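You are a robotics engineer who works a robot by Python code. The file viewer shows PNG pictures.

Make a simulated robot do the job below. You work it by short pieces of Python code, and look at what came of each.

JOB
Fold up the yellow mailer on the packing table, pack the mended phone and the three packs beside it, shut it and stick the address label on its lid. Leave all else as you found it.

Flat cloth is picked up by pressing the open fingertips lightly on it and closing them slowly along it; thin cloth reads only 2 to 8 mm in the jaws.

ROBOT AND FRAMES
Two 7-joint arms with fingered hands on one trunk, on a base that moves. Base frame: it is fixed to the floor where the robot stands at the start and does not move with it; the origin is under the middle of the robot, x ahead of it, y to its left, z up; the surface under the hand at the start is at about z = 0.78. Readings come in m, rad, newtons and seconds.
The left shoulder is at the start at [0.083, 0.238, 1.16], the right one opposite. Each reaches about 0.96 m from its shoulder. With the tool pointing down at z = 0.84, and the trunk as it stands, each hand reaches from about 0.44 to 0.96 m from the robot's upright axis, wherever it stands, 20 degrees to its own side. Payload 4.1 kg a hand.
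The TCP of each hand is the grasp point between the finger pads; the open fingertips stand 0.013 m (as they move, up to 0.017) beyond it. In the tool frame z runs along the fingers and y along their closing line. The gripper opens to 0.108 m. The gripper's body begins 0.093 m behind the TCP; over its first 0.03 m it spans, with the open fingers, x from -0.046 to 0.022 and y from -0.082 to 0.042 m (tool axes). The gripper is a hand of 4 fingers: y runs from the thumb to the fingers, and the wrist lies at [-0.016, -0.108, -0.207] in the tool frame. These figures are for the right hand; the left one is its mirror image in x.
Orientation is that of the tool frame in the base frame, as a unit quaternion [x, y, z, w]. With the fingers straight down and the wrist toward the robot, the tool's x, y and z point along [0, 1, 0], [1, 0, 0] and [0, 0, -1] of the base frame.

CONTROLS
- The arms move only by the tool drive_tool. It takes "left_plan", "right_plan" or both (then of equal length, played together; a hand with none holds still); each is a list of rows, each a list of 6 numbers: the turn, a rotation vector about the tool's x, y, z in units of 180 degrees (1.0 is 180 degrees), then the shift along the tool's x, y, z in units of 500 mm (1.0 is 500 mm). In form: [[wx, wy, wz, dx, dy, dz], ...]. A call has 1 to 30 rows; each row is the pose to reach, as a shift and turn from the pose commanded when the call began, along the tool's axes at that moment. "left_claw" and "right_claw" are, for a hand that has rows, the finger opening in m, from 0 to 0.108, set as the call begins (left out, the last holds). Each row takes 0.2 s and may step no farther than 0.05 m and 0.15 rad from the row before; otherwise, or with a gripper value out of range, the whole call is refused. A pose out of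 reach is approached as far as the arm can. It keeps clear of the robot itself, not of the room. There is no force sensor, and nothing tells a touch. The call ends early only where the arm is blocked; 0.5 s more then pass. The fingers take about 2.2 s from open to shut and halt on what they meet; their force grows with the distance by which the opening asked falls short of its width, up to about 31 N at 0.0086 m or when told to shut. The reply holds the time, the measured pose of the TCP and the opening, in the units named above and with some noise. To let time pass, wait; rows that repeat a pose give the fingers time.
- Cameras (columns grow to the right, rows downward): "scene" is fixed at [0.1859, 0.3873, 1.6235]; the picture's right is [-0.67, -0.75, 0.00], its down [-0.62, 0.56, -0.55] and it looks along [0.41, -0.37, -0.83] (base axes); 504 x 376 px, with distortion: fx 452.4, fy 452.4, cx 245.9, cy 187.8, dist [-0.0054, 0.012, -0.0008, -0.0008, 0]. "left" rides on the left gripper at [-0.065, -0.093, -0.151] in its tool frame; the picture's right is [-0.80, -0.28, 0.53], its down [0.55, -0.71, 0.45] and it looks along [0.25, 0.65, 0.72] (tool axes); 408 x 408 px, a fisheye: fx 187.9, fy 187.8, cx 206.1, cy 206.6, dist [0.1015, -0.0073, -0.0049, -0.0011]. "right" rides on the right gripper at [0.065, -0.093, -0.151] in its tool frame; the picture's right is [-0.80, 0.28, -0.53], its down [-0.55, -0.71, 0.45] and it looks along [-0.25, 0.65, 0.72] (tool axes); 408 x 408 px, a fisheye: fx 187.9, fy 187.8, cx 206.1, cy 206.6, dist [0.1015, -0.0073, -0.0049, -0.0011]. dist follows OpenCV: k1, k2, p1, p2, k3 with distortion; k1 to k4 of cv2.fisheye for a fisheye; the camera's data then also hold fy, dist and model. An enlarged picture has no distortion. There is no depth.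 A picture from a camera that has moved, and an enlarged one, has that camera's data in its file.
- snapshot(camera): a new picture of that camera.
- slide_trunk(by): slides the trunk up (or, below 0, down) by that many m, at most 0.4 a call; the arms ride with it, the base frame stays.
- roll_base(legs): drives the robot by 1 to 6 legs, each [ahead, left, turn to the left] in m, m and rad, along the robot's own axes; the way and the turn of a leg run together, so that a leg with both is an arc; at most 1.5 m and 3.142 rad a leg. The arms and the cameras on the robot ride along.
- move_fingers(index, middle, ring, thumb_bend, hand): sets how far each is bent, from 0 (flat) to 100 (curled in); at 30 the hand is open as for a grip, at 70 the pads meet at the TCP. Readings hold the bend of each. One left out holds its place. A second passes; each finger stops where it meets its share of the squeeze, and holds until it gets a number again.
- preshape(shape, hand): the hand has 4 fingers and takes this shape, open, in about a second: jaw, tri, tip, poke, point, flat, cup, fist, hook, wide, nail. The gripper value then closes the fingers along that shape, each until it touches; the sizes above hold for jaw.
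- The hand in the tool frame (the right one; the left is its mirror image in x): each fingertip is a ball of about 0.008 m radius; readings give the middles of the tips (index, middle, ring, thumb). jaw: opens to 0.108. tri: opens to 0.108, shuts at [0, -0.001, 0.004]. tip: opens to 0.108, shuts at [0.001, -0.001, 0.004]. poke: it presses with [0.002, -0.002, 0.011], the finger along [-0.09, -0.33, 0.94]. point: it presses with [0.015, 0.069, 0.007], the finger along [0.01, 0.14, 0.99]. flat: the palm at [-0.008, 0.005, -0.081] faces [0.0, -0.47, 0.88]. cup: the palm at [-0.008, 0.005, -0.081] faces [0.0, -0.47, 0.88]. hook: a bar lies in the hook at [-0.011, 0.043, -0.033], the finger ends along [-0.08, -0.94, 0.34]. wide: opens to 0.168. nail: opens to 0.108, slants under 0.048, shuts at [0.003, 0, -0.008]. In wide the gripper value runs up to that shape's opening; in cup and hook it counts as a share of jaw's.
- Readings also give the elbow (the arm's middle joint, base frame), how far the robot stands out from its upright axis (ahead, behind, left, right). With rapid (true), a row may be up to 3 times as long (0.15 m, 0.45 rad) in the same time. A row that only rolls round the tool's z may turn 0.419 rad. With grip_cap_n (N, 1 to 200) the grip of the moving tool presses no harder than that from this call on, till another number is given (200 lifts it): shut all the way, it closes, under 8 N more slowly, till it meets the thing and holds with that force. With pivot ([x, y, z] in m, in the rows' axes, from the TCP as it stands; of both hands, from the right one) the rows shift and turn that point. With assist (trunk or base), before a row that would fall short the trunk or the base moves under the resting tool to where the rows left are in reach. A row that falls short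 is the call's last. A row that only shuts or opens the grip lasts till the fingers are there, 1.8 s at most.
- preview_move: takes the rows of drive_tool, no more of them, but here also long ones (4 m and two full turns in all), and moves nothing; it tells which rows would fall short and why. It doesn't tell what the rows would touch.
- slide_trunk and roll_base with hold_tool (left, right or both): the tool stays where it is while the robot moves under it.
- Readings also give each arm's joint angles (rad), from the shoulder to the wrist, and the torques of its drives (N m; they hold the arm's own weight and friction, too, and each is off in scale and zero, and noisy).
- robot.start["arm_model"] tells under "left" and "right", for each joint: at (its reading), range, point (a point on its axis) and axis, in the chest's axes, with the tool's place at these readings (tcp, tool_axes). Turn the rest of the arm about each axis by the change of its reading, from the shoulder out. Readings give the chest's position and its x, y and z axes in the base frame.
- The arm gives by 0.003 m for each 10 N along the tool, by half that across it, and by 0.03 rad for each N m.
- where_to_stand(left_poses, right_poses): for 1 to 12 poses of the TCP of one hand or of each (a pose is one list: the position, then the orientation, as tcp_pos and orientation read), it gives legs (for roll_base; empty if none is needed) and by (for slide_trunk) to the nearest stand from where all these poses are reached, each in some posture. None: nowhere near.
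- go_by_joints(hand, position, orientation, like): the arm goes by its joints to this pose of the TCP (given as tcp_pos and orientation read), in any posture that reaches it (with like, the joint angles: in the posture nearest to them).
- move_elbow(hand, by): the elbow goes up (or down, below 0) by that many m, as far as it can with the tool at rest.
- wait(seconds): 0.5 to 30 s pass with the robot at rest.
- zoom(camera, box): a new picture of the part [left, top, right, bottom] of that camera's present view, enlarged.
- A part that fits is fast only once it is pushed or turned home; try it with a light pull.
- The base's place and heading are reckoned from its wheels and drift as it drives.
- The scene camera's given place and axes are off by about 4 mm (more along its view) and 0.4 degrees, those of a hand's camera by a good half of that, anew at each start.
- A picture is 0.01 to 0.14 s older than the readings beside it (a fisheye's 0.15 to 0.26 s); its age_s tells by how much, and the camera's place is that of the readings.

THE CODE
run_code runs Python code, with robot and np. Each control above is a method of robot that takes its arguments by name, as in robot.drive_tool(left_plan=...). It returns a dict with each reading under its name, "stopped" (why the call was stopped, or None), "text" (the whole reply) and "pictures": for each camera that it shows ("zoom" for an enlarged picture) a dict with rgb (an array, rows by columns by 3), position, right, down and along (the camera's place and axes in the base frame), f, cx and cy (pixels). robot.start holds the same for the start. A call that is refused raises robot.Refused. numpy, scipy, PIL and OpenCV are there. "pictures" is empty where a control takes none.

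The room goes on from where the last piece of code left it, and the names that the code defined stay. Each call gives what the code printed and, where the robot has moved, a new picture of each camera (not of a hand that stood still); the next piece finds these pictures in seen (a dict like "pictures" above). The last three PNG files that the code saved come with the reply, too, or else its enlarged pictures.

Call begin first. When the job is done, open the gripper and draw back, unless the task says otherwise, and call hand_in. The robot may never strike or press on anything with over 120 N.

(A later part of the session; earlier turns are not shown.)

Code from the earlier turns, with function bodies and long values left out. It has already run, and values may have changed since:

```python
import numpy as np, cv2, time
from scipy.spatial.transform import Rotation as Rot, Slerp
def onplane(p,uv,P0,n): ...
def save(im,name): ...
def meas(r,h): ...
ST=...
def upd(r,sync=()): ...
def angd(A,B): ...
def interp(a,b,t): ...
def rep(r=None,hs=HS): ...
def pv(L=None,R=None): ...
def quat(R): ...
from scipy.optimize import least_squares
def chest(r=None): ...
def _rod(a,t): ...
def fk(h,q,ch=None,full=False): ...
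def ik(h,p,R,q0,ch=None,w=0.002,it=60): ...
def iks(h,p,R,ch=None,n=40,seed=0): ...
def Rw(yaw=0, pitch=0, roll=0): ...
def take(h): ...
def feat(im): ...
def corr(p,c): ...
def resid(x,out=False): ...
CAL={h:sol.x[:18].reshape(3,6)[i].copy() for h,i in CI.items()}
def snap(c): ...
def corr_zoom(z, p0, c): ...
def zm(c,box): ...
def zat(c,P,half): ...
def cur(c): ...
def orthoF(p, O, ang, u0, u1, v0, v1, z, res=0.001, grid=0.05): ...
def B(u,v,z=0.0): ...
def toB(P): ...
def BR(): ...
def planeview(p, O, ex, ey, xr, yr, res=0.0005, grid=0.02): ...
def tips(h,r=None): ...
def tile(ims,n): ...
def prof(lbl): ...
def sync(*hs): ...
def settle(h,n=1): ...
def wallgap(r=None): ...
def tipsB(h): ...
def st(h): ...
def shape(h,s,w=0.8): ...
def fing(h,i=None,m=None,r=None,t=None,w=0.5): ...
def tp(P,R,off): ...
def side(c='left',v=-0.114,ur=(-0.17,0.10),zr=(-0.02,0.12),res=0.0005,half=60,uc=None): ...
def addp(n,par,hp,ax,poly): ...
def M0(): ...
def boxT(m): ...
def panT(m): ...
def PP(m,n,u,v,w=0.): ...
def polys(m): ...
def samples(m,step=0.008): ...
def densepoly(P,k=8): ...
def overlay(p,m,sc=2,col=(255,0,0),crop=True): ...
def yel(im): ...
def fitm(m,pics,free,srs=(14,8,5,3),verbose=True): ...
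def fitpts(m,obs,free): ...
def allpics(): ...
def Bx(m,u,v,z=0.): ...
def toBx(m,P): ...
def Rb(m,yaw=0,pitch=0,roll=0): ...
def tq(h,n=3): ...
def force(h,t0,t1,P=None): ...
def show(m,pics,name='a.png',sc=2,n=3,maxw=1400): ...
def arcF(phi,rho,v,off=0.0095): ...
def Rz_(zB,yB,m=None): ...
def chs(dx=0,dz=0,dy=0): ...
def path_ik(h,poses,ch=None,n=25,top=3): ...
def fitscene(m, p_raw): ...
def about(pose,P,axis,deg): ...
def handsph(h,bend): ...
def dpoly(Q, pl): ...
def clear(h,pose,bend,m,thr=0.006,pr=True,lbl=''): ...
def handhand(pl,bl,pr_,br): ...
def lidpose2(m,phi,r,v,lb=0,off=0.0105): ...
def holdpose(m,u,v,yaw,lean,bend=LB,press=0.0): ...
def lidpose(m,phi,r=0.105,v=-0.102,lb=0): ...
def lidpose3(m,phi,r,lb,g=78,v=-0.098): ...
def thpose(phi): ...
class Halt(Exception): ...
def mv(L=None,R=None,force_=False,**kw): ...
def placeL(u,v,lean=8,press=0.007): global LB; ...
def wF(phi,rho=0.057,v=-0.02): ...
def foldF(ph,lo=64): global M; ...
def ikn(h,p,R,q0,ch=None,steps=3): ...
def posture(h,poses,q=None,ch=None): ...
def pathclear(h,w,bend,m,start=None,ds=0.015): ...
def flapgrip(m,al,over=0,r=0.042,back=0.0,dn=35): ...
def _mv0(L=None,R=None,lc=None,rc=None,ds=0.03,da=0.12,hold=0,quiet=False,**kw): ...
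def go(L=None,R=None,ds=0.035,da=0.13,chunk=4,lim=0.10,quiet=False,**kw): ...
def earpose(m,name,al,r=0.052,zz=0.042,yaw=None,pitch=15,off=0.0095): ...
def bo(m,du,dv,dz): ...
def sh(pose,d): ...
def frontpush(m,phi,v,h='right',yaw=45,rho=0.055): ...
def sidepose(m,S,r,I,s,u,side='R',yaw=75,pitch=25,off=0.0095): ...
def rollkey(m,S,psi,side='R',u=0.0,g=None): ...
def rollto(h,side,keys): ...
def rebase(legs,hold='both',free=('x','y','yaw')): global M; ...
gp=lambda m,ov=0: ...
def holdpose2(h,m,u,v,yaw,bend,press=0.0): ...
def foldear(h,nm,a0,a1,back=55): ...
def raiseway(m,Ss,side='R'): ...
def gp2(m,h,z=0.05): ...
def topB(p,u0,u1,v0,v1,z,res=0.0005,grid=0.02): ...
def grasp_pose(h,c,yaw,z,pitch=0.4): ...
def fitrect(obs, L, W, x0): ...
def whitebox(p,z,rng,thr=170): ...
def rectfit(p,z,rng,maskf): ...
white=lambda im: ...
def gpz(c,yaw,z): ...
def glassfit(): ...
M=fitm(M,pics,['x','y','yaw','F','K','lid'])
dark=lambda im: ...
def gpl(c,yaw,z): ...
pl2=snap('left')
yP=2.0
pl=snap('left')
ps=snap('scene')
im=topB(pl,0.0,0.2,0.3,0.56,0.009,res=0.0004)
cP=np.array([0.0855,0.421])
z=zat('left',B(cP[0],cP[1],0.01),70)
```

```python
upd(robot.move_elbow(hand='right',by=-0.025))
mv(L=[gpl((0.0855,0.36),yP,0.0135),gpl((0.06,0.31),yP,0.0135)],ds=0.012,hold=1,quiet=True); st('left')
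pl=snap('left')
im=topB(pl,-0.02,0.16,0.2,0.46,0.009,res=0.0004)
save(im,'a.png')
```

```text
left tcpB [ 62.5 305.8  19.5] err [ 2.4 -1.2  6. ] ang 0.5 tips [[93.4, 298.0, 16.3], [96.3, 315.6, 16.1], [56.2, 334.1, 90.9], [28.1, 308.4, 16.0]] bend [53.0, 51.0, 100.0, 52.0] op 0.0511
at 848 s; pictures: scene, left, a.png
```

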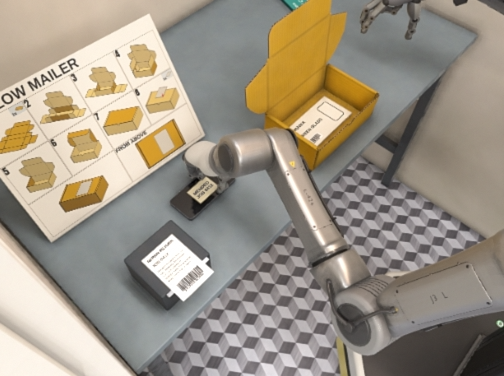

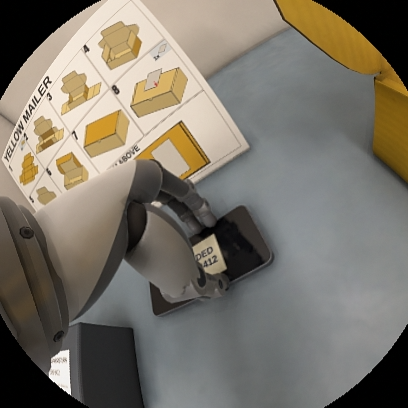

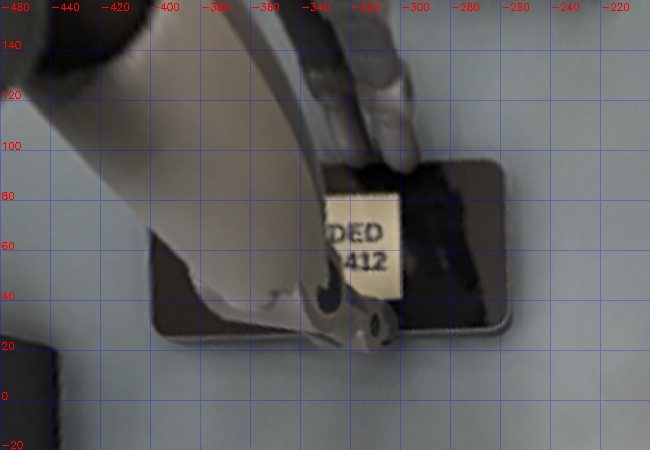

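```python
mv(L=[gpl((0.061,0.31),yP,0.04)],quiet=True)
mv(L=[gpl((0.04,0.30),yP,0.09)],lc=0.084,quiet=True,hold=1)
def gpl(c,yaw,z,pitch=0.3): R=Rw(yaw,pitch); return (B(c[0],c[1],z)-R[:,0]*0.003,R)
mv(L=[gpl((-0.02,0.34),15,0.12)],quiet=True,hold=1)
pl=snap('left')
c,y,im=rectfit(pl,0.008,(0.0,0.12,0.23,0.43),dark)
path=[gpl((0.06,0.33),2,0.012)]+[gpl((0.06-0.18*t,0.33-0.03*t),2-97*t,0.012) for t in np.linspace(0.05,1,20)]+[gpl((-0.15,0.30),-95,0.007)]
print(posture('left',path))
save(tile([topB(pl,-0.18,0.16,0.12,0.5,0.0,res=0.0005),im],2),'a.png')
```

```text
centre [0.0443 0.3227] yaw -0.9 size 0.1443 0.0738
{'err': 0.0, 'mg': 0.52, 'j': 4, 'q4max': 1.99, 'q4min': 1.64, 'wr': 0.6, 'gap': 0.05, 'qend': [0.15, 0.88, -0.46, 1.99, 1.41, -1.29, -1.06]}
at 851 s; pictures: scene, left, a.png
```

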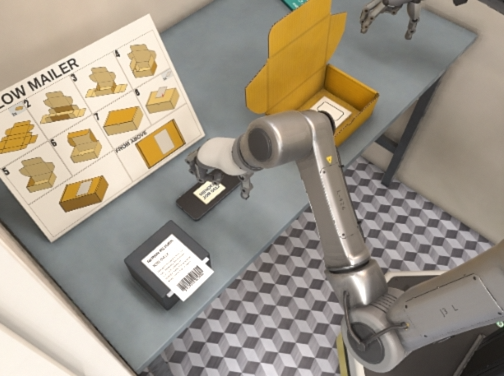

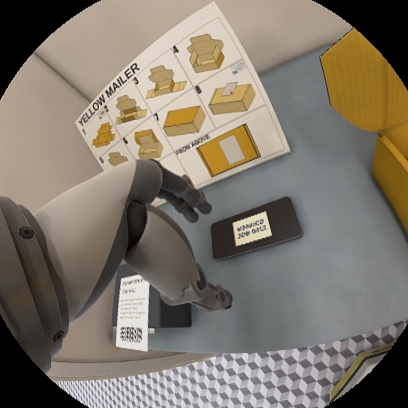

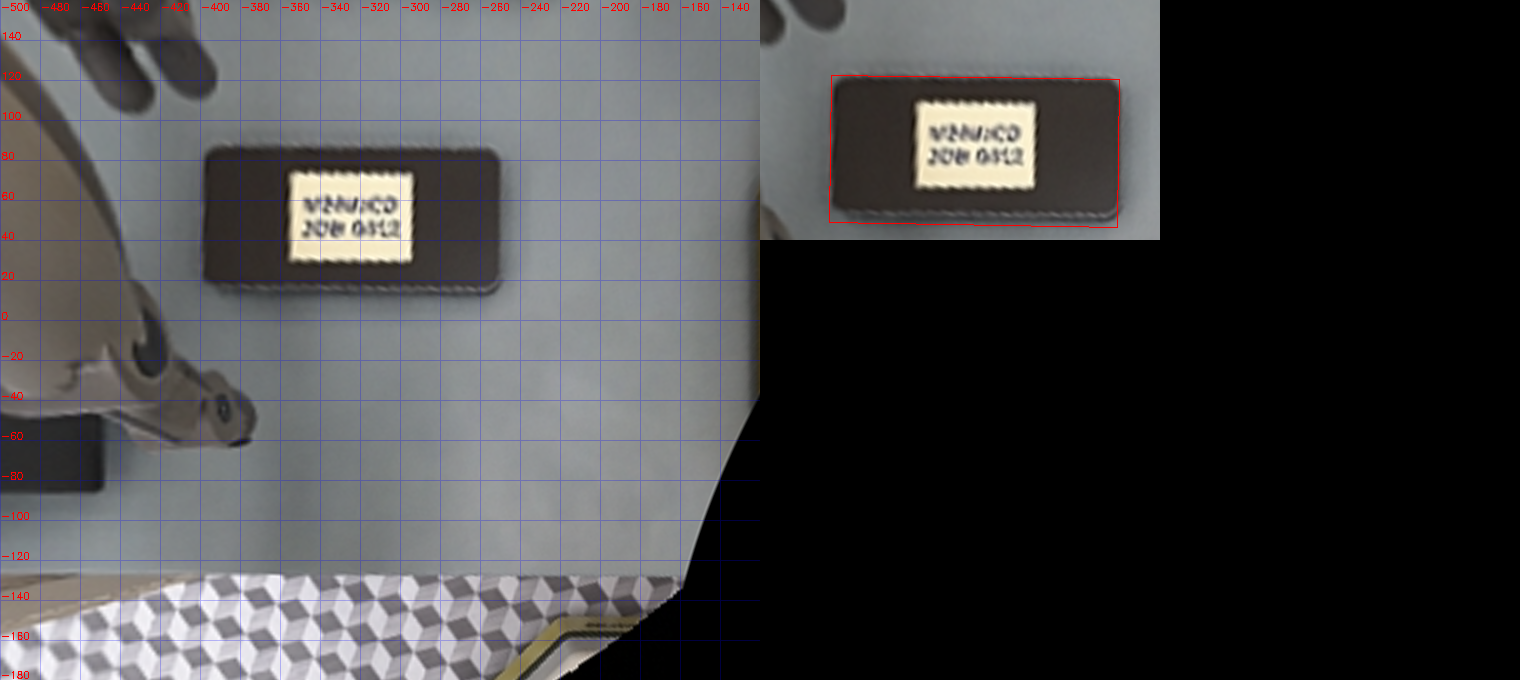

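```python
cP=np.array([0.048,0.3227]); yP=-0.9
W=[gpl(cP,yP,0.0108),gpl((0.0,0.29),-20,0.0108),gpl((-0.04,0.26),-60,0.0108),gpl((-0.07,0.25),-93,0.0108)]
D=[W[0]]
for a,b in zip(W,W[1:]): D+=[interp(a,b,t) for t in np.linspace(0.1,1,10)]
print(posture('left',D+[gpl((-0.15,0.25),-95,0.007)]))
mv(L=[gpl(cP,yP,0.05),gpl(cP,yP,0.025)],quiet=True); settle('left'); mv(L=[gpl(cP,yP,0.0108)],ds=0.006,hold=1,quiet=True); st('left')
mv(lc=0.0,grip_cap_n=6,hold=2,quiet=True); st('left')
for w in W[1:]:
    mv(L=[w],ds=0.012,da=0.09,quiet=True); st('left'); print(wallgap())
    if ST.last['left_opening']<0.06: raise Halt('rode up')
```

```text
{'err': 0.0001, 'mg': 0.48, 'j': 4, 'q4max': 2.04, 'q4min': 1.68, 'wr': 0.57, 'gap': 0.07, 'qend': [0.19, 0.82, -0.54, 2.04, 1.32, -1.28, -0.95]}
left tcpB [ 49.3 321.1  12.6] err [1.4 1.4 1.8] ang 0.3 tips [[98.1, 311.3, 7.4], [98.8, 329.1, 8.7], [40.9, 348.1, 73.0], [-0.6, 327.3, 9.5]] bend [39.0, 39.0, 95.0, 38.0] op 0.0849
left tcpB [ 48.3 320.2  12.8] err [0.4 0.5 2. ] ang 0.4 tips [[89.7, 310.9, 8.5], [89.3, 329.8, 9.8], [39.9, 347.3, 73.2], [4.5, 325.6, 9.3]] bend [45.0, 45.0, 95.0, 43.0] op 0.0699
left tcpB [  0.6 287.8  12.6] err [1.6 0.6 1.8] ang 0.4 tips [[35.4, 263.4, 8.8], [41.6, 283.2, 9.1], [3.8, 314.4, 82.3], [-38.1, 307.9, 9.1]] bend [45.0, 46.0, 100.0, 45.0] op 0.0674
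{'left': 0.192, 'right': 0.092}
left tcpB [-40.6 261.5  11.9] err [2.  3.  1.1] ang 0.3 tips [[-29.5, 220.5, 8.2], [-12.0, 231.7, 8.4], [-19.6, 279.0, 82.8], [-57.5, 301.8, 8.4]] bend [45.0, 46.0, 100.0, 44.0] op 0.0683
{'left': 0.118, 'right': 0.092}
left tcpB [-71.3 249.8  11.9] err [ 1.7 -0.4  1.1] ang 0.5 tips [[-81.9, 210.6, 7.6], [-63.5, 209.2, 8.4], [-44.5, 253.1, 82.9], [-63.7, 292.8, 8.4]] bend [46.0, 46.0, 100.0, 44.0] op 0.0676
{'left': 0.102, 'right': 0.092}
at 860 s; pictures: scene, left
```

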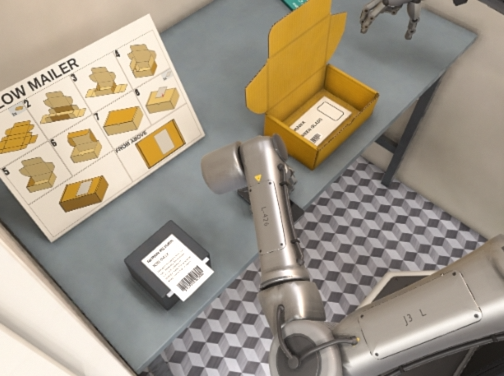

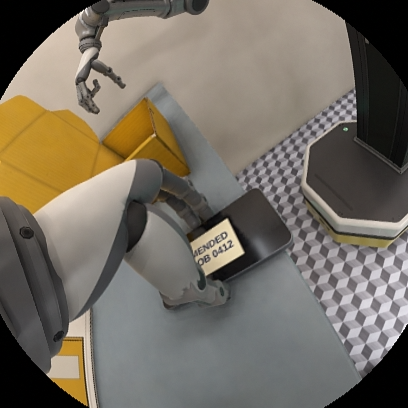

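```python
z=zat('left',B(-0.10,0.25,0.005),75)
a=topB(z,-0.2,0.02,0.17,0.33,0.008,res=0.0003,grid=0.01); b=topB(z,-0.2,0.02,0.17,0.33,0.0,res=0.0003,grid=0.01)
save(tile([a,b],2),'a.png')
```

```text
at 860 s; pictures: a.png
```

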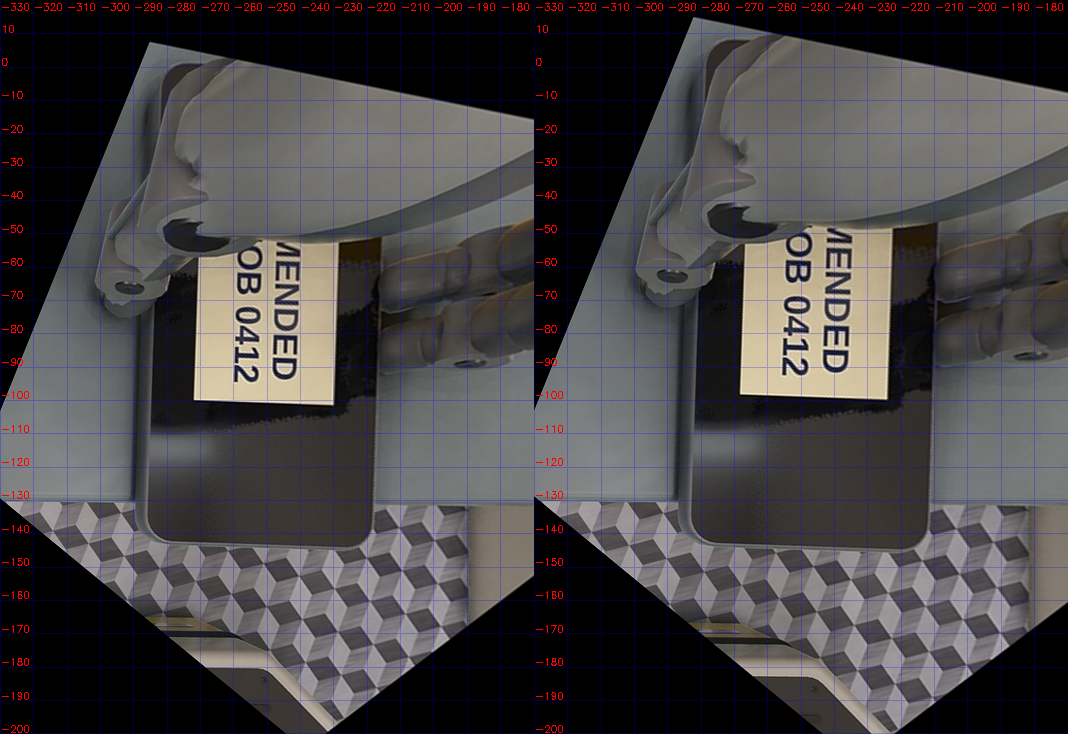

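```python
mv(L=[gpl((-0.1195,0.25),-93,0.0112)],ds=0.008,quiet=True,hold=1); st('left')
z=zat('left',B(-0.13,0.25,0.005),95)
a=topB(z,-0.22,-0.02,0.17,0.33,0.008,res=0.0003,grid=0.01); b=topB(z,-0.22,-0.02,0.17,0.33,0.0,res=0.0003,grid=0.01)
save(tile([a,b],2),'a.png')
```

```text
left tcpB [-121.8  250.8   12.2] err [0.7 0.7 1. ] ang 0.1 tips [[-133.9, 211.3, 8.0], [-114.1, 210.3, 8.6], [-94.6, 253.9, 83.0], [-114.1, 293.8, 8.7]] bend [46.0, 46.0, 100.0, 44.0] op 0.0672
at 862 s; pictures: scene, left, a.png
```

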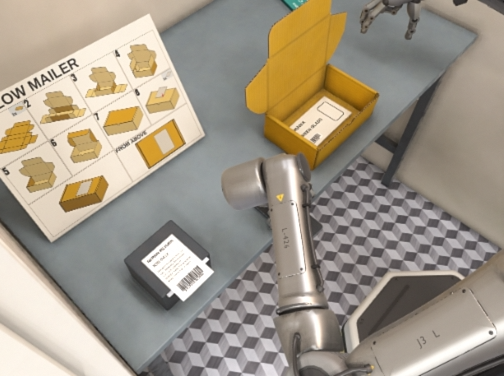

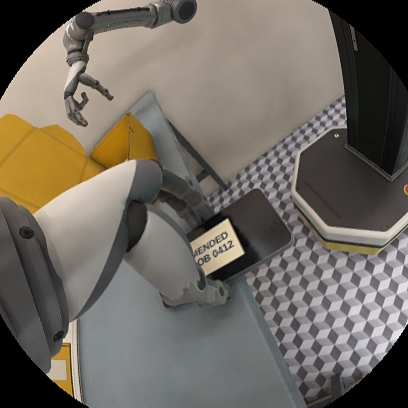

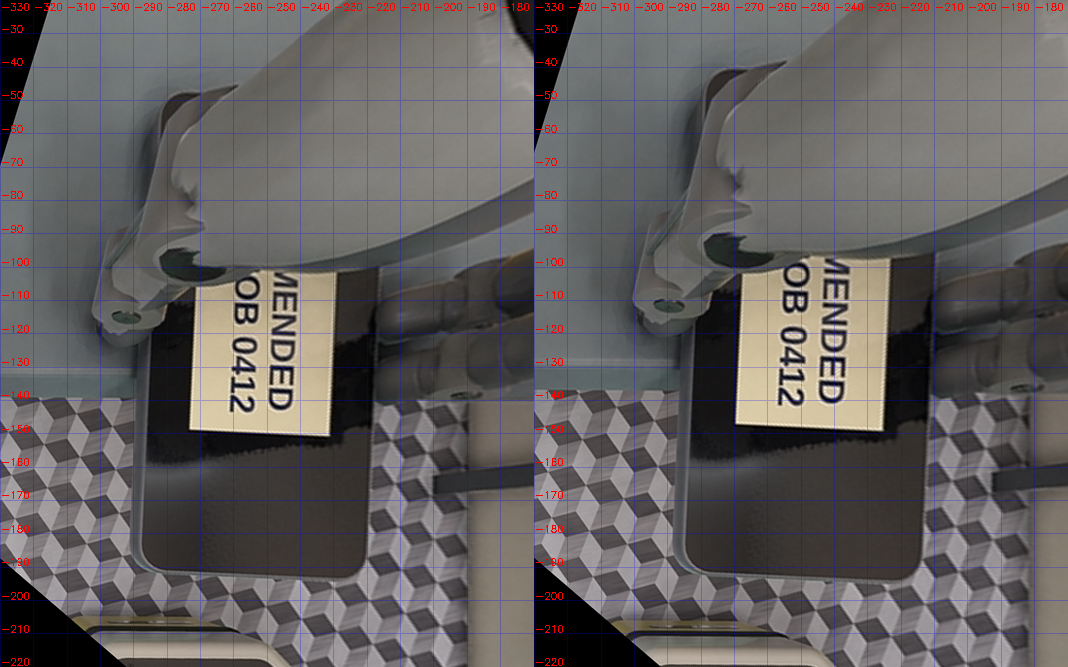

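```python
mv(L=[gpl((-0.1172,0.25),-93,0.0118)],ds=0.008,quiet=True,hold=1); st('left')
mv(lc=0.085,hold=4,quiet=True); st('left')
mv(L=[gpl((-0.1172,0.2505),-93,0.017),gpl((-0.1495,0.2522),-93,0.017)],ds=0.01,quiet=True,hold=1); st('left')
z=zat('left',B(-0.13,0.25,0.005),95)
a=topB(z,-0.22,-0.02,0.17,0.33,0.008,res=0.0003,grid=0.01)
save(tile([a,cv2.resize(z['rgb'],(660,660))],2),'a.png')
```

```text
left tcpB [-120.2  251.6   13.4] err [-0.1  1.4  1.6] ang 0.1 tips [[-132.3, 212.0, 9.3], [-113.9, 211.2, 9.2], [-92.8, 254.7, 84.2], [-112.5, 294.5, 9.9]] bend [46.0, 46.0, 100.0, 44.0] op 0.0673
left tcpB [-119.9  250.9   12.9] err [0.3 0.7 1.1] ang 0.1 tips [[-132.2, 201.4, 9.6], [-113.0, 200.1, 9.3], [-92.6, 258.2, 73.2], [-111.3, 301.9, 9.5]] bend [38.0, 39.0, 95.0, 38.0] op 0.0862
WALLGAP {'left': 0.068, 'right': 0.09}
left tcpB [-153.   252.6   16.5] err [-0.5  0.2 -0.5] ang 0.2 tips [[-165.1, 203.1, 13.1], [-146.0, 201.9, 12.8], [-125.7, 259.9, 76.8], [-144.4, 303.6, 13.2]] bend [38.0, 39.0, 95.0, 38.0] op 0.0861
at 867 s; pictures: scene, left, a.png
```

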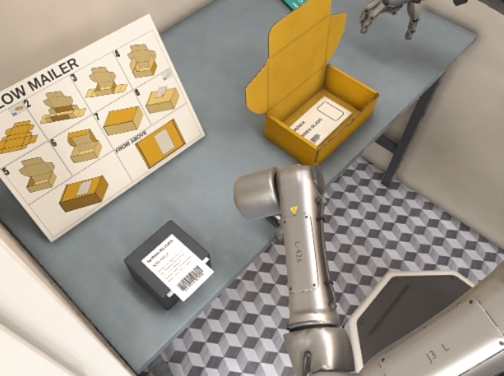

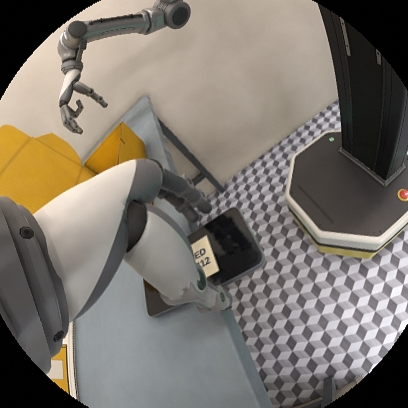

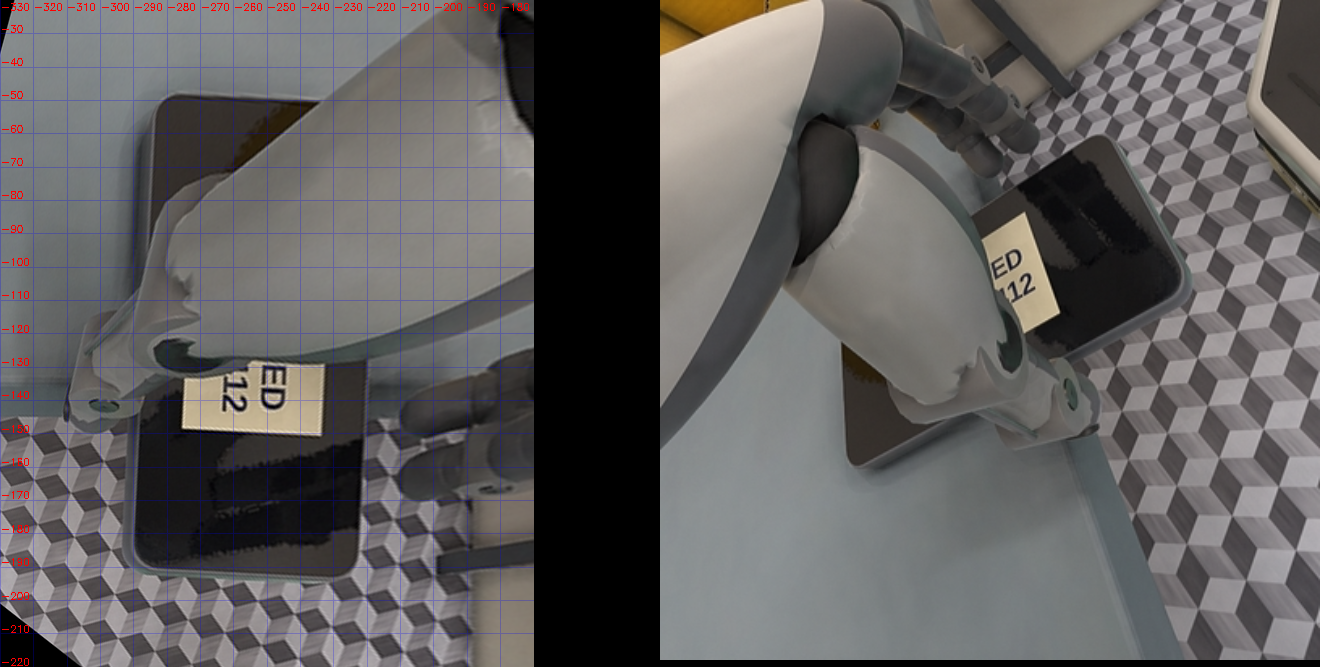

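```python
upd(robot.move_elbow(hand='left',by=-0.03))
G0=gpl((-0.1455,0.2545),-93,0.0075)
mv(L=[gpl((-0.1455,0.2545),-93,0.015)],quiet=True); mv(L=[G0],ds=0.005,quiet=True,hold=1); st('left')
mv(lc=0.0,grip_cap_n=10,hold=2,quiet=True); st('left')
mv(lc=0.0,grip_cap_n=30,hold=3,quiet=True); st('left')
z0=zat('left',B(-0.13,0.25,0.005),95)
save(cv2.resize(z0['rgb'],(660,660)),'a.png')
```

```text
left tcpB [-148.   255.2    8.8] err [0.5 0.5 1.3] ang 0.2 tips [[-160.3, 205.7, 5.4], [-141.1, 204.4, 5.1], [-120.9, 262.4, 69.1], [-139.4, 306.2, 5.5]] bend [38.0, 39.0, 95.0, 38.0] op 0.0861
left tcpB [-146.8  255.8    7.6] err [1.7 1.1 0.1] ang 0.2 tips [[-158.4, 216.8, 2.4], [-140.2, 214.4, 3.8], [-119.4, 262.3, 72.8], [-140.7, 298.0, 4.7]] bend [46.0, 46.0, 98.0, 45.0] op 0.0675
left tcpB [-146.9  255.7    7.6] err [1.6 1.  0.1] ang 0.2 tips [[-158.2, 216.4, 3.9], [-139.0, 214.4, 3.3], [-119.8, 258.6, 78.7], [-141.3, 295.9, 4.9]] bend [46.0, 46.0, 100.0, 51.0] op 0.0589
at 872 s; pictures: scene, left, a.png
```

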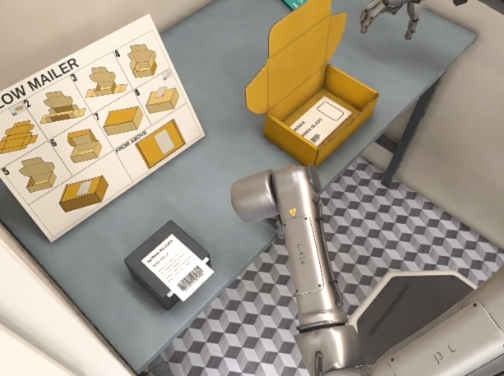

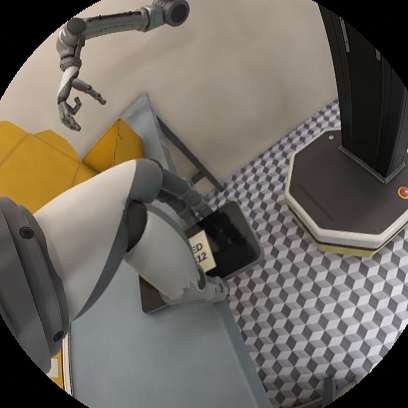

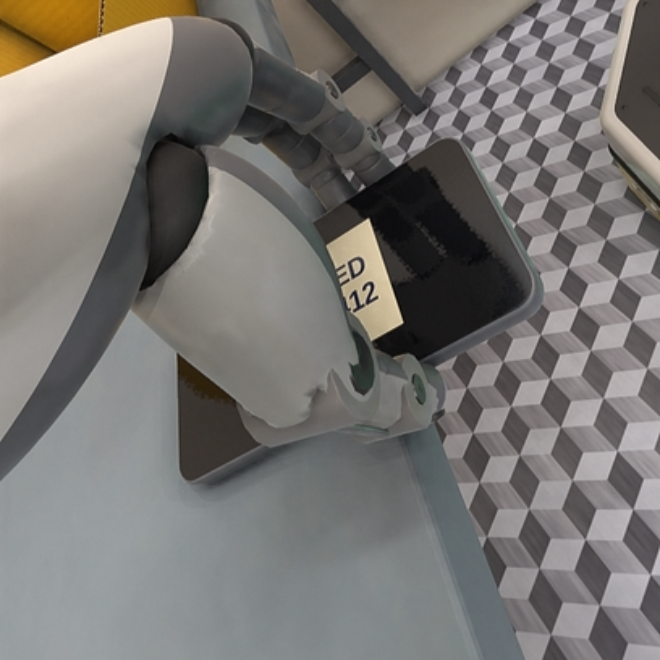

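```python
mv(L=[gpl((-0.1455,0.2545),-93,0.018)],ds=0.004,quiet=True); st('left')
z1=zat('left',B(-0.13,0.25,0.015),95)
mv(L=[gpl((-0.09,0.2545),-93,0.018)],ds=0.012,quiet=True); st('left')
z2=zat('left',B(-0.0745,0.25,0.015),95)
upd(robot.wait(seconds=4)); st('left')
z3=zat('left',B(-0.0745,0.25,0.015),95)
zr=zat('right',B(-0.07,0.25,0.015),30)
save(tile([cv2.resize(z['rgb'],(480,480)) for z in (z0,z1,z2,z3,zr)],3),'a.png')
```

```text
left tcpB [-148.3  255.6   18.8] err [0.2 0.9 0.8] ang 0.2 tips [[-160.7, 216.4, 15.1], [-141.4, 214.8, 15.5], [-121.1, 258.5, 89.9], [-142.7, 295.9, 16.1]] bend [46.0, 46.0, 100.0, 51.0] op 0.0577
left tcpB [-92.2 253.2  16.5] err [ 0.8 -1.5 -1.5] ang 0.2 tips [[-104.6, 214.0, 12.8], [-85.3, 212.4, 13.2], [-65.0, 256.1, 87.6], [-86.6, 293.5, 13.8]] bend [46.0, 46.0, 100.0, 51.0] op 0.0582
left tcpB [-92.2 253.2  16.5] err [ 0.8 -1.5 -1.5] ang 0.2 tips [[-105.9, 214.0, 12.6], [-85.3, 212.4, 13.2], [-65.0, 256.1, 87.6], [-86.6, 293.5, 13.8]] bend [46.0, 46.0, 100.0, 51.0] op 0.0586
at 879 s; pictures: scene, left, a.png
```

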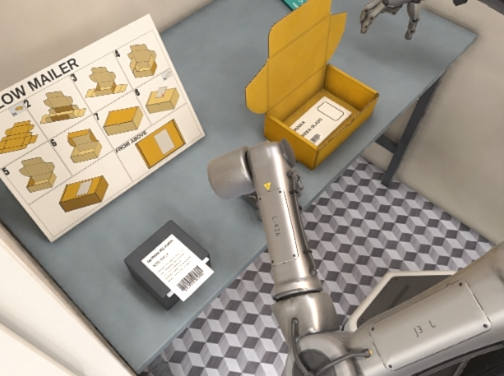

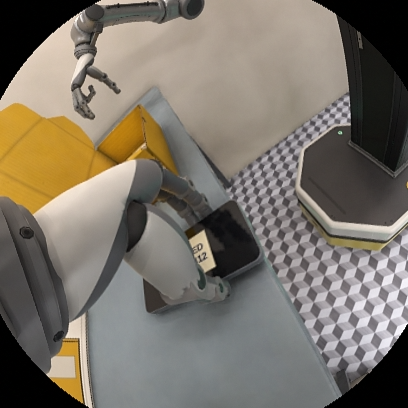

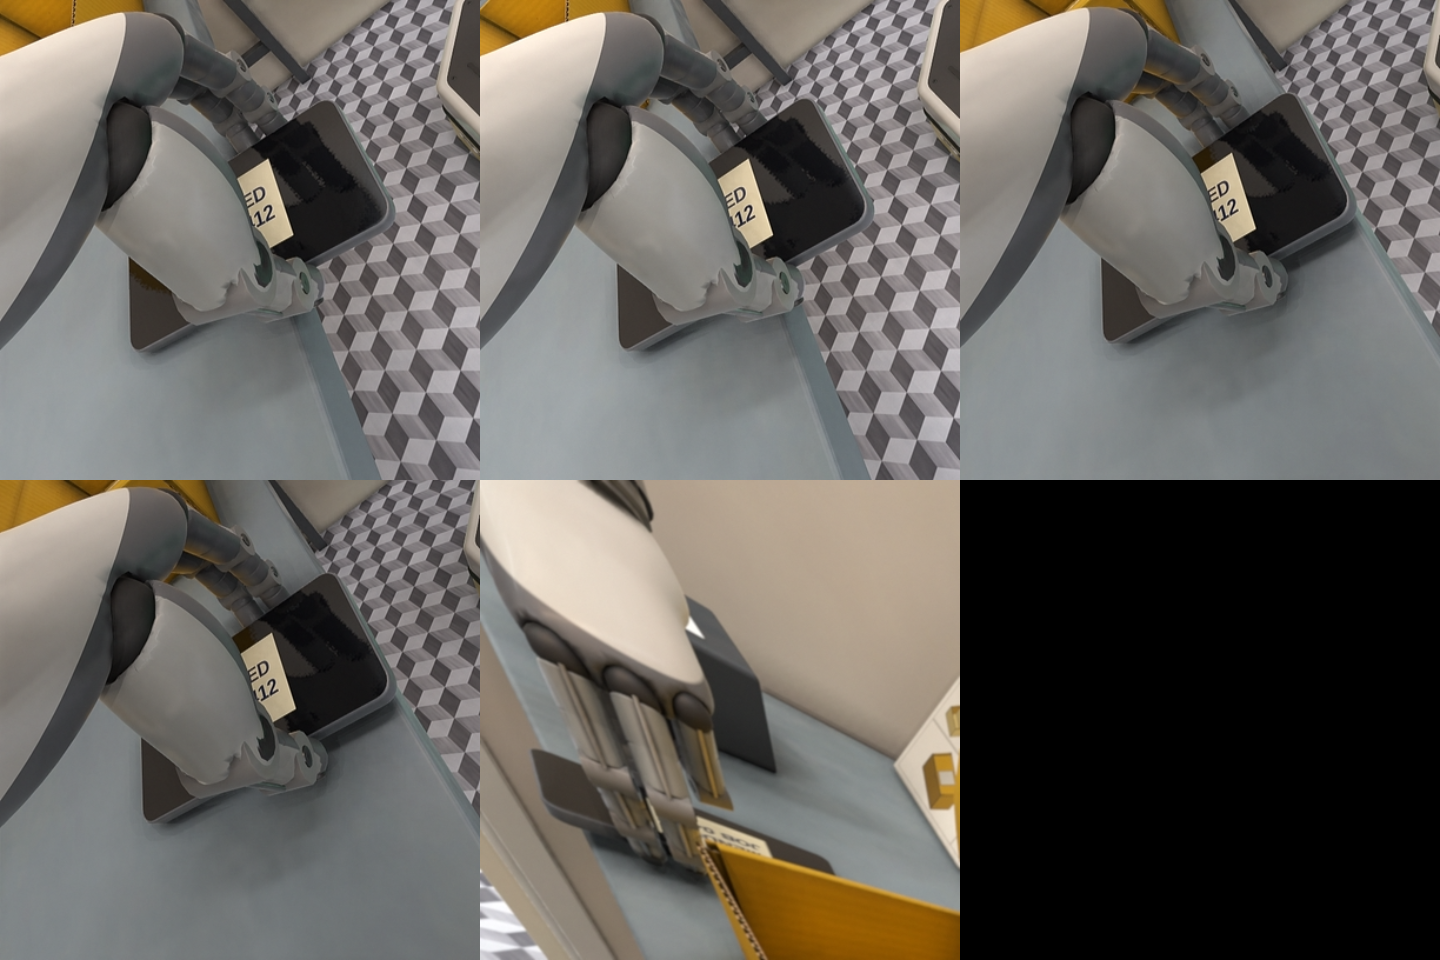

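```python
BOXL=[110,150,300,340]
def inh(c='left',box=BOXL): return zm(c,box)
a0=inh()
mv(L=[gpl((-0.07,0.2545),-93,0.030)],ds=0.006,quiet=True); st('left')
a1=inh()
upd(robot.wait(seconds=3)); st('left')
a2=inh()
zr=zat('right',B(-0.05,0.25,0.025),30)
g=[cv2.cvtColor(cv2.resize(a['rgb'],(700,700)),cv2.COLOR_RGB2GRAY) for a in (a0,a1,a2)]
save(tile([np.dstack(g),cv2.resize(zr['rgb'],(700,700))],2),'a.png')
```

```text
left tcpB [-73.6 253.   30.9] err [-0.6 -1.6  0.9] ang 0.2 tips [[-85.3, 213.9, 27.3], [-66.7, 212.2, 27.6], [-46.4, 256.0, 102.0], [-68.0, 293.3, 28.2]] bend [46.0, 46.0, 100.0, 51.0] op 0.0586
left tcpB [-73.5 253.   30.8] err [-0.5 -1.7  0.8] ang 0.2 tips [[-85.2, 213.8, 27.2], [-66.6, 212.2, 27.5], [-46.3, 255.9, 101.9], [-67.9, 293.3, 28.1]] bend [46.0, 46.0, 100.0, 51.0] op 0.0582
at 884 s; pictures: scene, left, a.png
```

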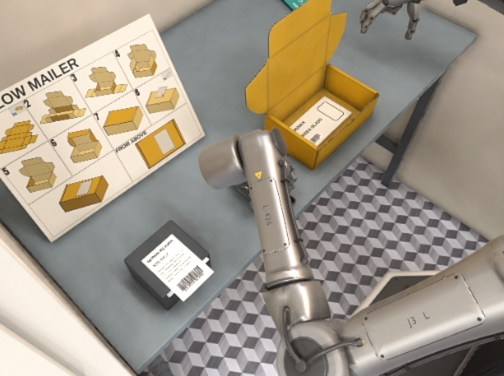

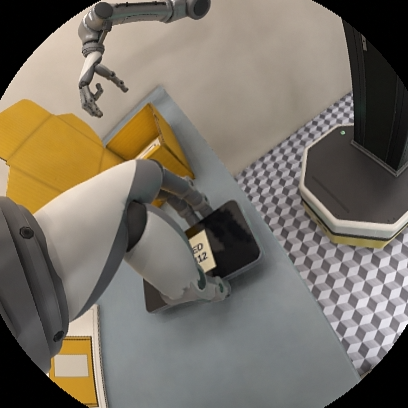

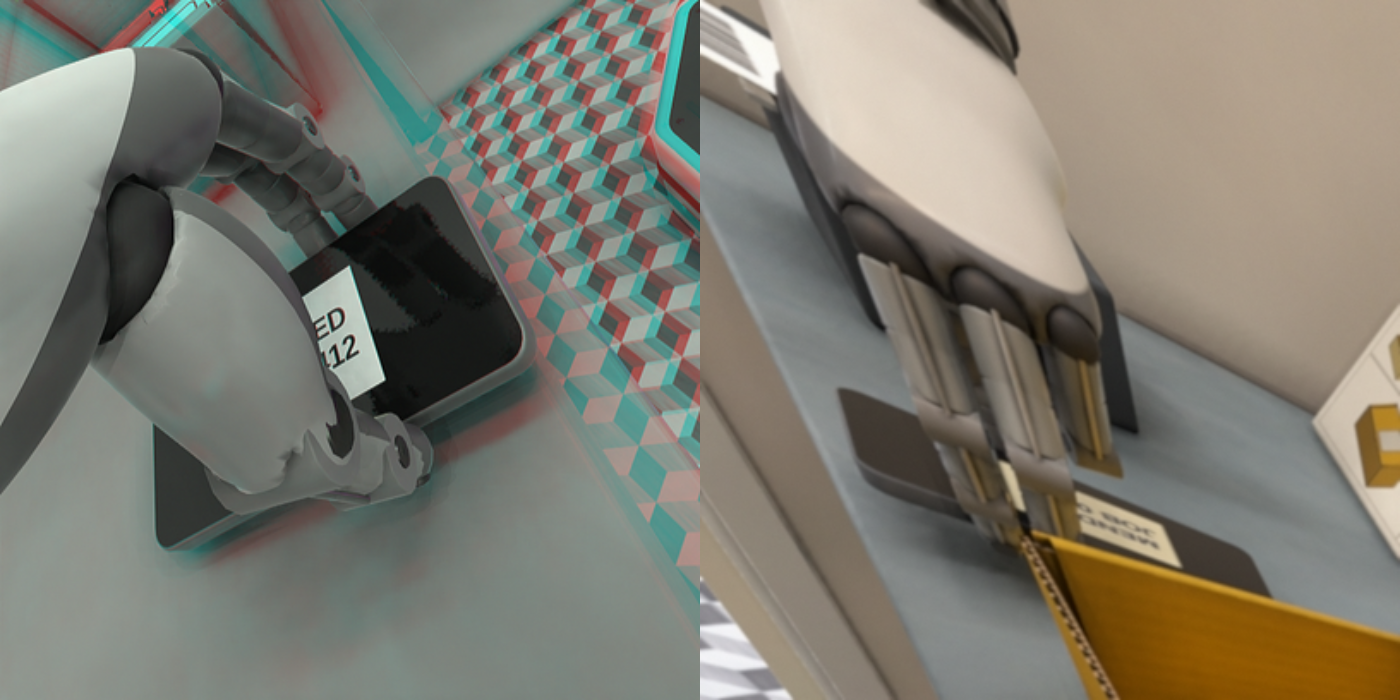

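```python
def rectpose(p,edges,Lx,Ly,P0,R0,sc=1.0,prior=0.02):
    # edges: dict key in '+x','-x','+y','-y' -> pixel list
    def f(x):
        R=R0@Rot.from_rotvec(x[3:]).as_matrix(); P=P0+x[:3]; r=[]
        for k,uv in edges.items():
            Q=(onplane(p,np.array(uv)/sc,P,R[:,2])-P)@R; s=1 if k[0]=='+' else -1
            r+=list((Q[:,0]*s-Lx/2 if k[1]=='x' else Q[:,1]*s-Ly/2)*1000)
        return np.r_[r,x[:3]*1000*prior,x[3:]*57*prior]
    s=least_squares(f,np.zeros(6)); print('res',np.round(s.fun[:-6],1))
    return P0+s.x[:3],R0@Rot.from_rotvec(s.x[3:]).as_matrix()
pT,RT=meas(ST.last,'left')
a2c=corr_zoom(a2,robot.snapshot(camera='left')['pictures']['left'],CAL['left'])
print(a2['rgb'].shape)
E={'+y':[(290,268),(360,222),(418,181)],'-x':[(456,192),(490,262),(520,325)],'-y':[(500,366),(420,412),(240,515),(180,543)],'+x':[(155,430),(157,530)]}
P,R=rectpose(a2c,E,0.1455,0.068,pT+RT@np.array([0.03,0,-0.002]),RT,sc=700/a2['rgb'].shape[1])
print('in tool',RT.T@(P-pT),np.degrees(Rot.from_matrix(RT.T@R).as_rotvec()))
print(M)
```

```text
(408, 408, 3)
res [ 1.2 -0.4 -0.6  0.5 -0.  -0.6 -0.7 -0.2  1.1 -0.2 -0.1  0. ]
in tool [0.0301 0.0049 0.008 ] [ 0.4934 -4.9718  1.9339]
{'F': 85.98387992578411, 'K': 85, 'lid': 1, 'tuck': 0.0, 'eFL': 90, 'eKL': 89.17669773910642, 'dL': 0, 'SL': 89, 'rL': 90, 'IL': 91, 'eFR': 89, 'eKR': 92, 'dR': 0, 'SR': 89, 'rR': 90, 'IR': 91, 'x': -10.162959297596567, 'y': 2.3354929608837987, 'yaw': -0.16755920105282662, 'z': -2.0233991852947786, 'pitch': -0.8442466823205146, 'roll': 0.036668553395081134}
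at 884 s; pictures: none, as the robot has not moved
```

```python
Mc=dict(M); Mc.update(z=0,pitch=0,roll=0)
offP=np.array([0.029,0.002,0.0055]); RinP=Rot.from_rotvec(np.radians([0,-4.5,1.5])).as_matrix()
def phpose(P,yaw): R=Rw(yaw,0.3)@RinP.T; return (P-R@offP,R)
W=[phpose(B(-0.04,0.26,0.03),-80),phpose(B(-0.04,0.27,0.04),-40),phpose(B(-0.03,0.27,0.06),0),phpose(B(-0.03,0.25,0.115),0),phpose(Bx(M,-0.005,0.0,0.115),0),phpose(Bx(M,0.002,0,0.06),0),phpose(Bx(M,0.002,0,0.0185),0)]
D=[ST.cmd['left']]
for a,b in zip([D[0]]+W,W): D+=[interp(a,b,t) for t in np.linspace(0.1,1,10)]
print(posture('left',D))
print(pathclear('left',W,[46,46,100,51],Mc))
for w in W[3:]: clear('left',w,[46,46,100,51],Mc,thr=0.015); 
clear('left',W[-1],[40,40,95,40],Mc,thr=0.015)
print(handhand(W[-1],[46,46,100,51],ST.cmd['right'],[34,35,95,35]))
print(toB(W[-1][0]))
```

```text
{'err': 0.0001, 'mg': 0.25, 'j': 6, 'q4max': 2.06, 'q4min': 1.52, 'wr': 0.46, 'gap': 0.11, 'qend': [0.55, 0.07, -1.01, 1.52, -0.13, -1.52, 1.16]}
(6, 'base:iT')
 {}
 {}
 {}
 {'base:iT': 6, 'base:mT': 7, 'base:tT': 7, 'K:mP': 13, 'K:mM': 13, 'table:iT': 9, 'table:mT': 11, 'table:tT': 11}
 {'base:iT': 6, 'base:mT': 8, 'base:tT': 7, 'F:tM': 13, 'F:tT': 13, 'K:iM': 12, 'K:iT': 12, 'K:mP': 13, 'K:mM': 12, 'K:mT': 12, 'table:iT': 9, 'table:mT': 11, 'table:tT': 10}
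('cam', 'cam', 139)
[-0.0094 -0.0271  0.0217]
at 884 s; pictures: none, as the robot has not moved
```

```python
mv(L=W[:3],ds=0.015,da=0.09,quiet=True); st('left')
a3=inh()
mv(L=W[3],ds=0.015); st('left')
a4=inh()
g=[cv2.cvtColor(cv2.resize(a['rgb'],(700,700)),cv2.COLOR_RGB2GRAY) for a in (a2,a3,a4)]
save(np.dstack(g),'a.png')
pv(L=W[4:])
```

```text
left tcpB [-33.3 240.1  64.2] err [-2.1 -0.5  1. ] ang 0.3 tips [[6.7, 231.9, 60.2], [6.8, 250.5, 61.9], [-38.9, 261.5, 137.1], [-73.9, 242.6, 61.5]] bend [46.0, 46.0, 100.0, 51.0] op 0.0582
left p [ 0.5717 -0.0355  0.8989] err_mm [-0.9  1.3  0.7] ang 0.3 open 0.0582 q [ 0.23  0.22 -0.42  2.11 -0.09 -1.68  0.5 ] elb [0.2  0.05 0.91]
left tcpB [-32.1 221.9 118.9] err [-0.8  1.3  0.7] ang 0.3 tips [[7.9, 213.6, 114.9], [7.7, 232.5, 115.0], [-37.6, 243.2, 191.8], [-72.6, 224.6, 116.1]] bend [46.0, 46.0, 100.0, 51.0] op 0.0582
every row is in reach
left fingertips at the last pose, as now bent (base frame): [[0.656, -0.287, 0.797], [0.654, -0.268, 0.797], [0.608, -0.261, 0.874], [0.574, -0.282, 0.798]]
at 890 s; pictures: scene, left, a.png
```

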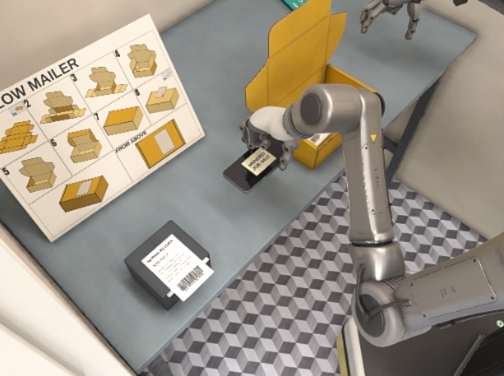

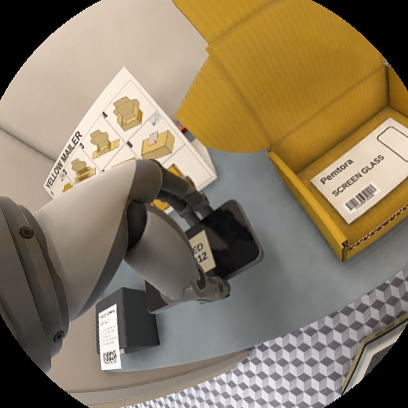

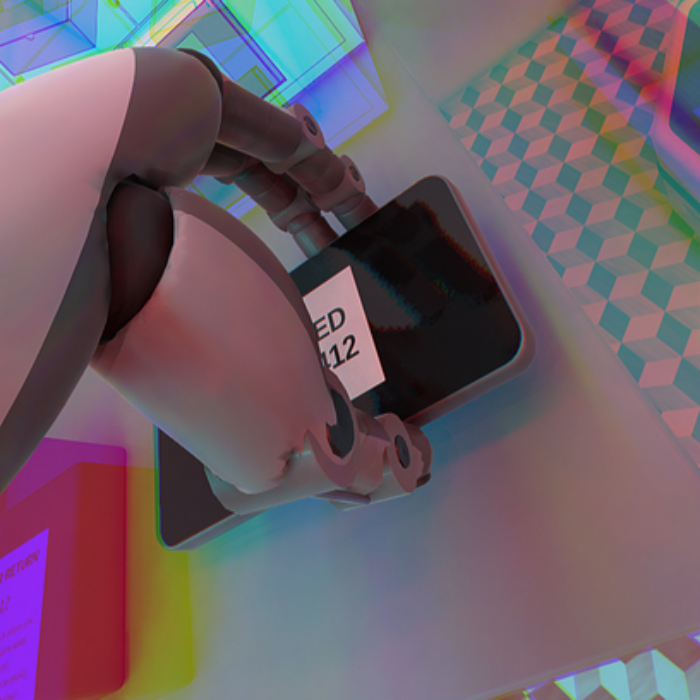

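```python
mv(L=W[4:6],ds=0.018,quiet=True); st('left')
mv(L=phpose(Bx(M,0.003,0,0.026),0),ds=0.01,quiet=True); settle('left'); st('left'); rep(None,['left'])
pl=zat('left',Bx(M,0,0,0.02),120); pr=zat('right',Bx(M,0,0,0.03),60)
save(tile([cv2.resize(pl['rgb'],(700,700)),cv2.resize(pr['rgb'],(700,700))],2),'a.png')
```

```text
left tcpB [-10.7 -27.4  63.4] err [-1.3 -0.3  0.2] ang 0.1 tips [[29.3, -35.7, 59.2], [29.1, -16.8, 59.3], [-16.0, -6.2, 136.4], [-51.2, -24.7, 60.8]] bend [46.0, 46.0, 100.0, 51.0] op 0.0582
left tcpB [ -5.1 -28.   29.6] err [ 3.3 -0.9  0.4] ang 0.1 tips [[34.9, -36.3, 25.4], [34.7, -17.4, 25.5], [-10.4, -6.8, 102.6], [-45.7, -25.3, 27.0]] bend [46.0, 46.0, 100.0, 51.0] op 0.0579
left p [ 0.6199 -0.2822  0.8096] err_mm [ 3.4 -0.6  0.4] ang 0.1 open 0.0579 q [ 0.6   0.12 -1.07  1.57 -0.06 -1.56  1.23] elb [ 0.32 -0.02  0.96]
at 897 s; pictures: scene, left, a.png
```

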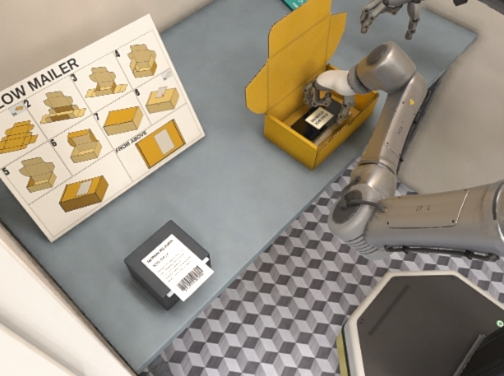

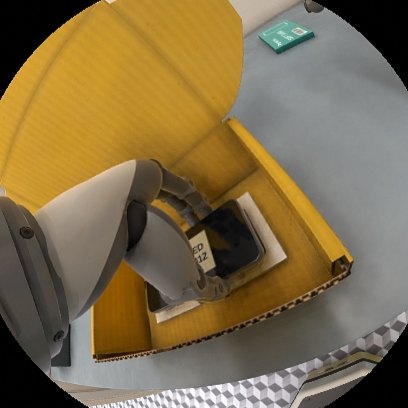

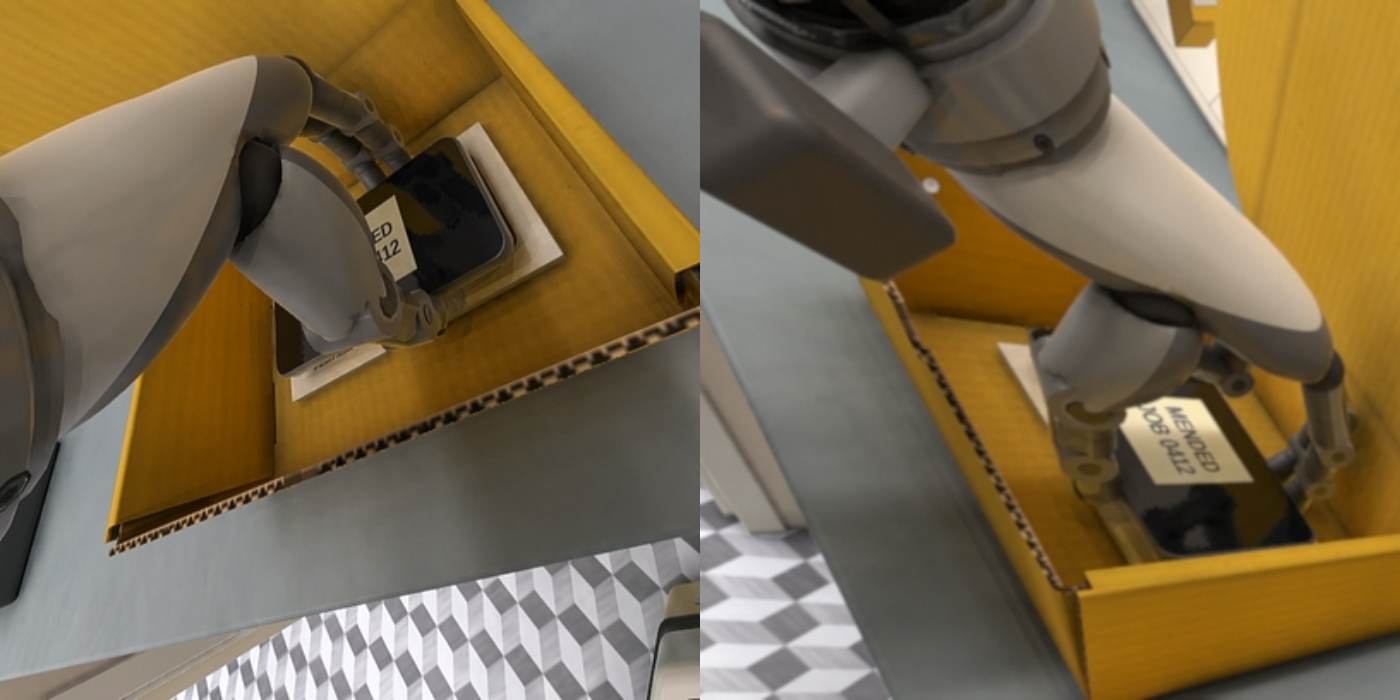

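```python
Pp=phpose(Bx(M,0.003,0,0.0185),0)
mv(L=Pp,ds=0.004,quiet=True,hold=1); st('left')
mv(lc=0.0,grip_cap_n=5,hold=3,quiet=True); st('left')
mv(lc=0.080,hold=5,quiet=True); st('left')
mv(L=sh(Pp,np.array([0,0,0.03])),ds=0.01,quiet=True)
mv(L=[sh(Pp,BR()@np.array([-0.005,0,0.10])),(B(-0.06,0.12,0.16),Rw(0,0))],quiet=True); st('left')
pl=zat('left',Bx(M,0,0,0.02),90)
save(tile([cv2.resize(pl['rgb'],(600,600)),topB(pl,-0.1,0.08,-0.13,0.13,0.018,res=0.0004)],2),'a.png')
```

```text
left tcpB [ -5.9 -29.   24.4] err [ 2.5 -1.9  2.7] ang 0.1 tips [[34.1, -37.3, 20.2], [33.9, -18.4, 20.3], [-11.2, -7.8, 97.4], [-46.5, -26.4, 21.8]] bend [46.0, 46.0, 100.0, 51.0] op 0.0579
left tcpB [ -5.8 -28.8  24.4] err [ 2.6 -1.8  2.7] ang 0.1 tips [[34.7, -37.1, 18.5], [34.0, -18.2, 20.3], [-11.1, -7.6, 97.4], [-49.0, -25.2, 21.8]] bend [46.0, 45.0, 100.0, 44.0] op 0.0669
left tcpB [ -5.6 -29.1  24.4] err [ 2.8 -2.1  2.7] ang 0.3 tips [[41.5, -36.7, 19.9], [42.5, -18.0, 20.6], [-14.6, -7.7, 86.8], [-53.2, -25.4, 21.2]] bend [40.0, 40.0, 95.0, 39.0] op 0.082
left tcpB [-58.2 117.6 158.9] err [ 1.8 -2.4 -1.1] ang 0.0 tips [[-11.3, 108.4, 154.9], [-9.8, 127.1, 154.0], [-66.3, 144.4, 219.3], [-105.7, 122.3, 155.6]] bend [40.0, 40.0, 95.0, 39.0] op 0.0826
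at 905 s; pictures: scene, left, a.png
```

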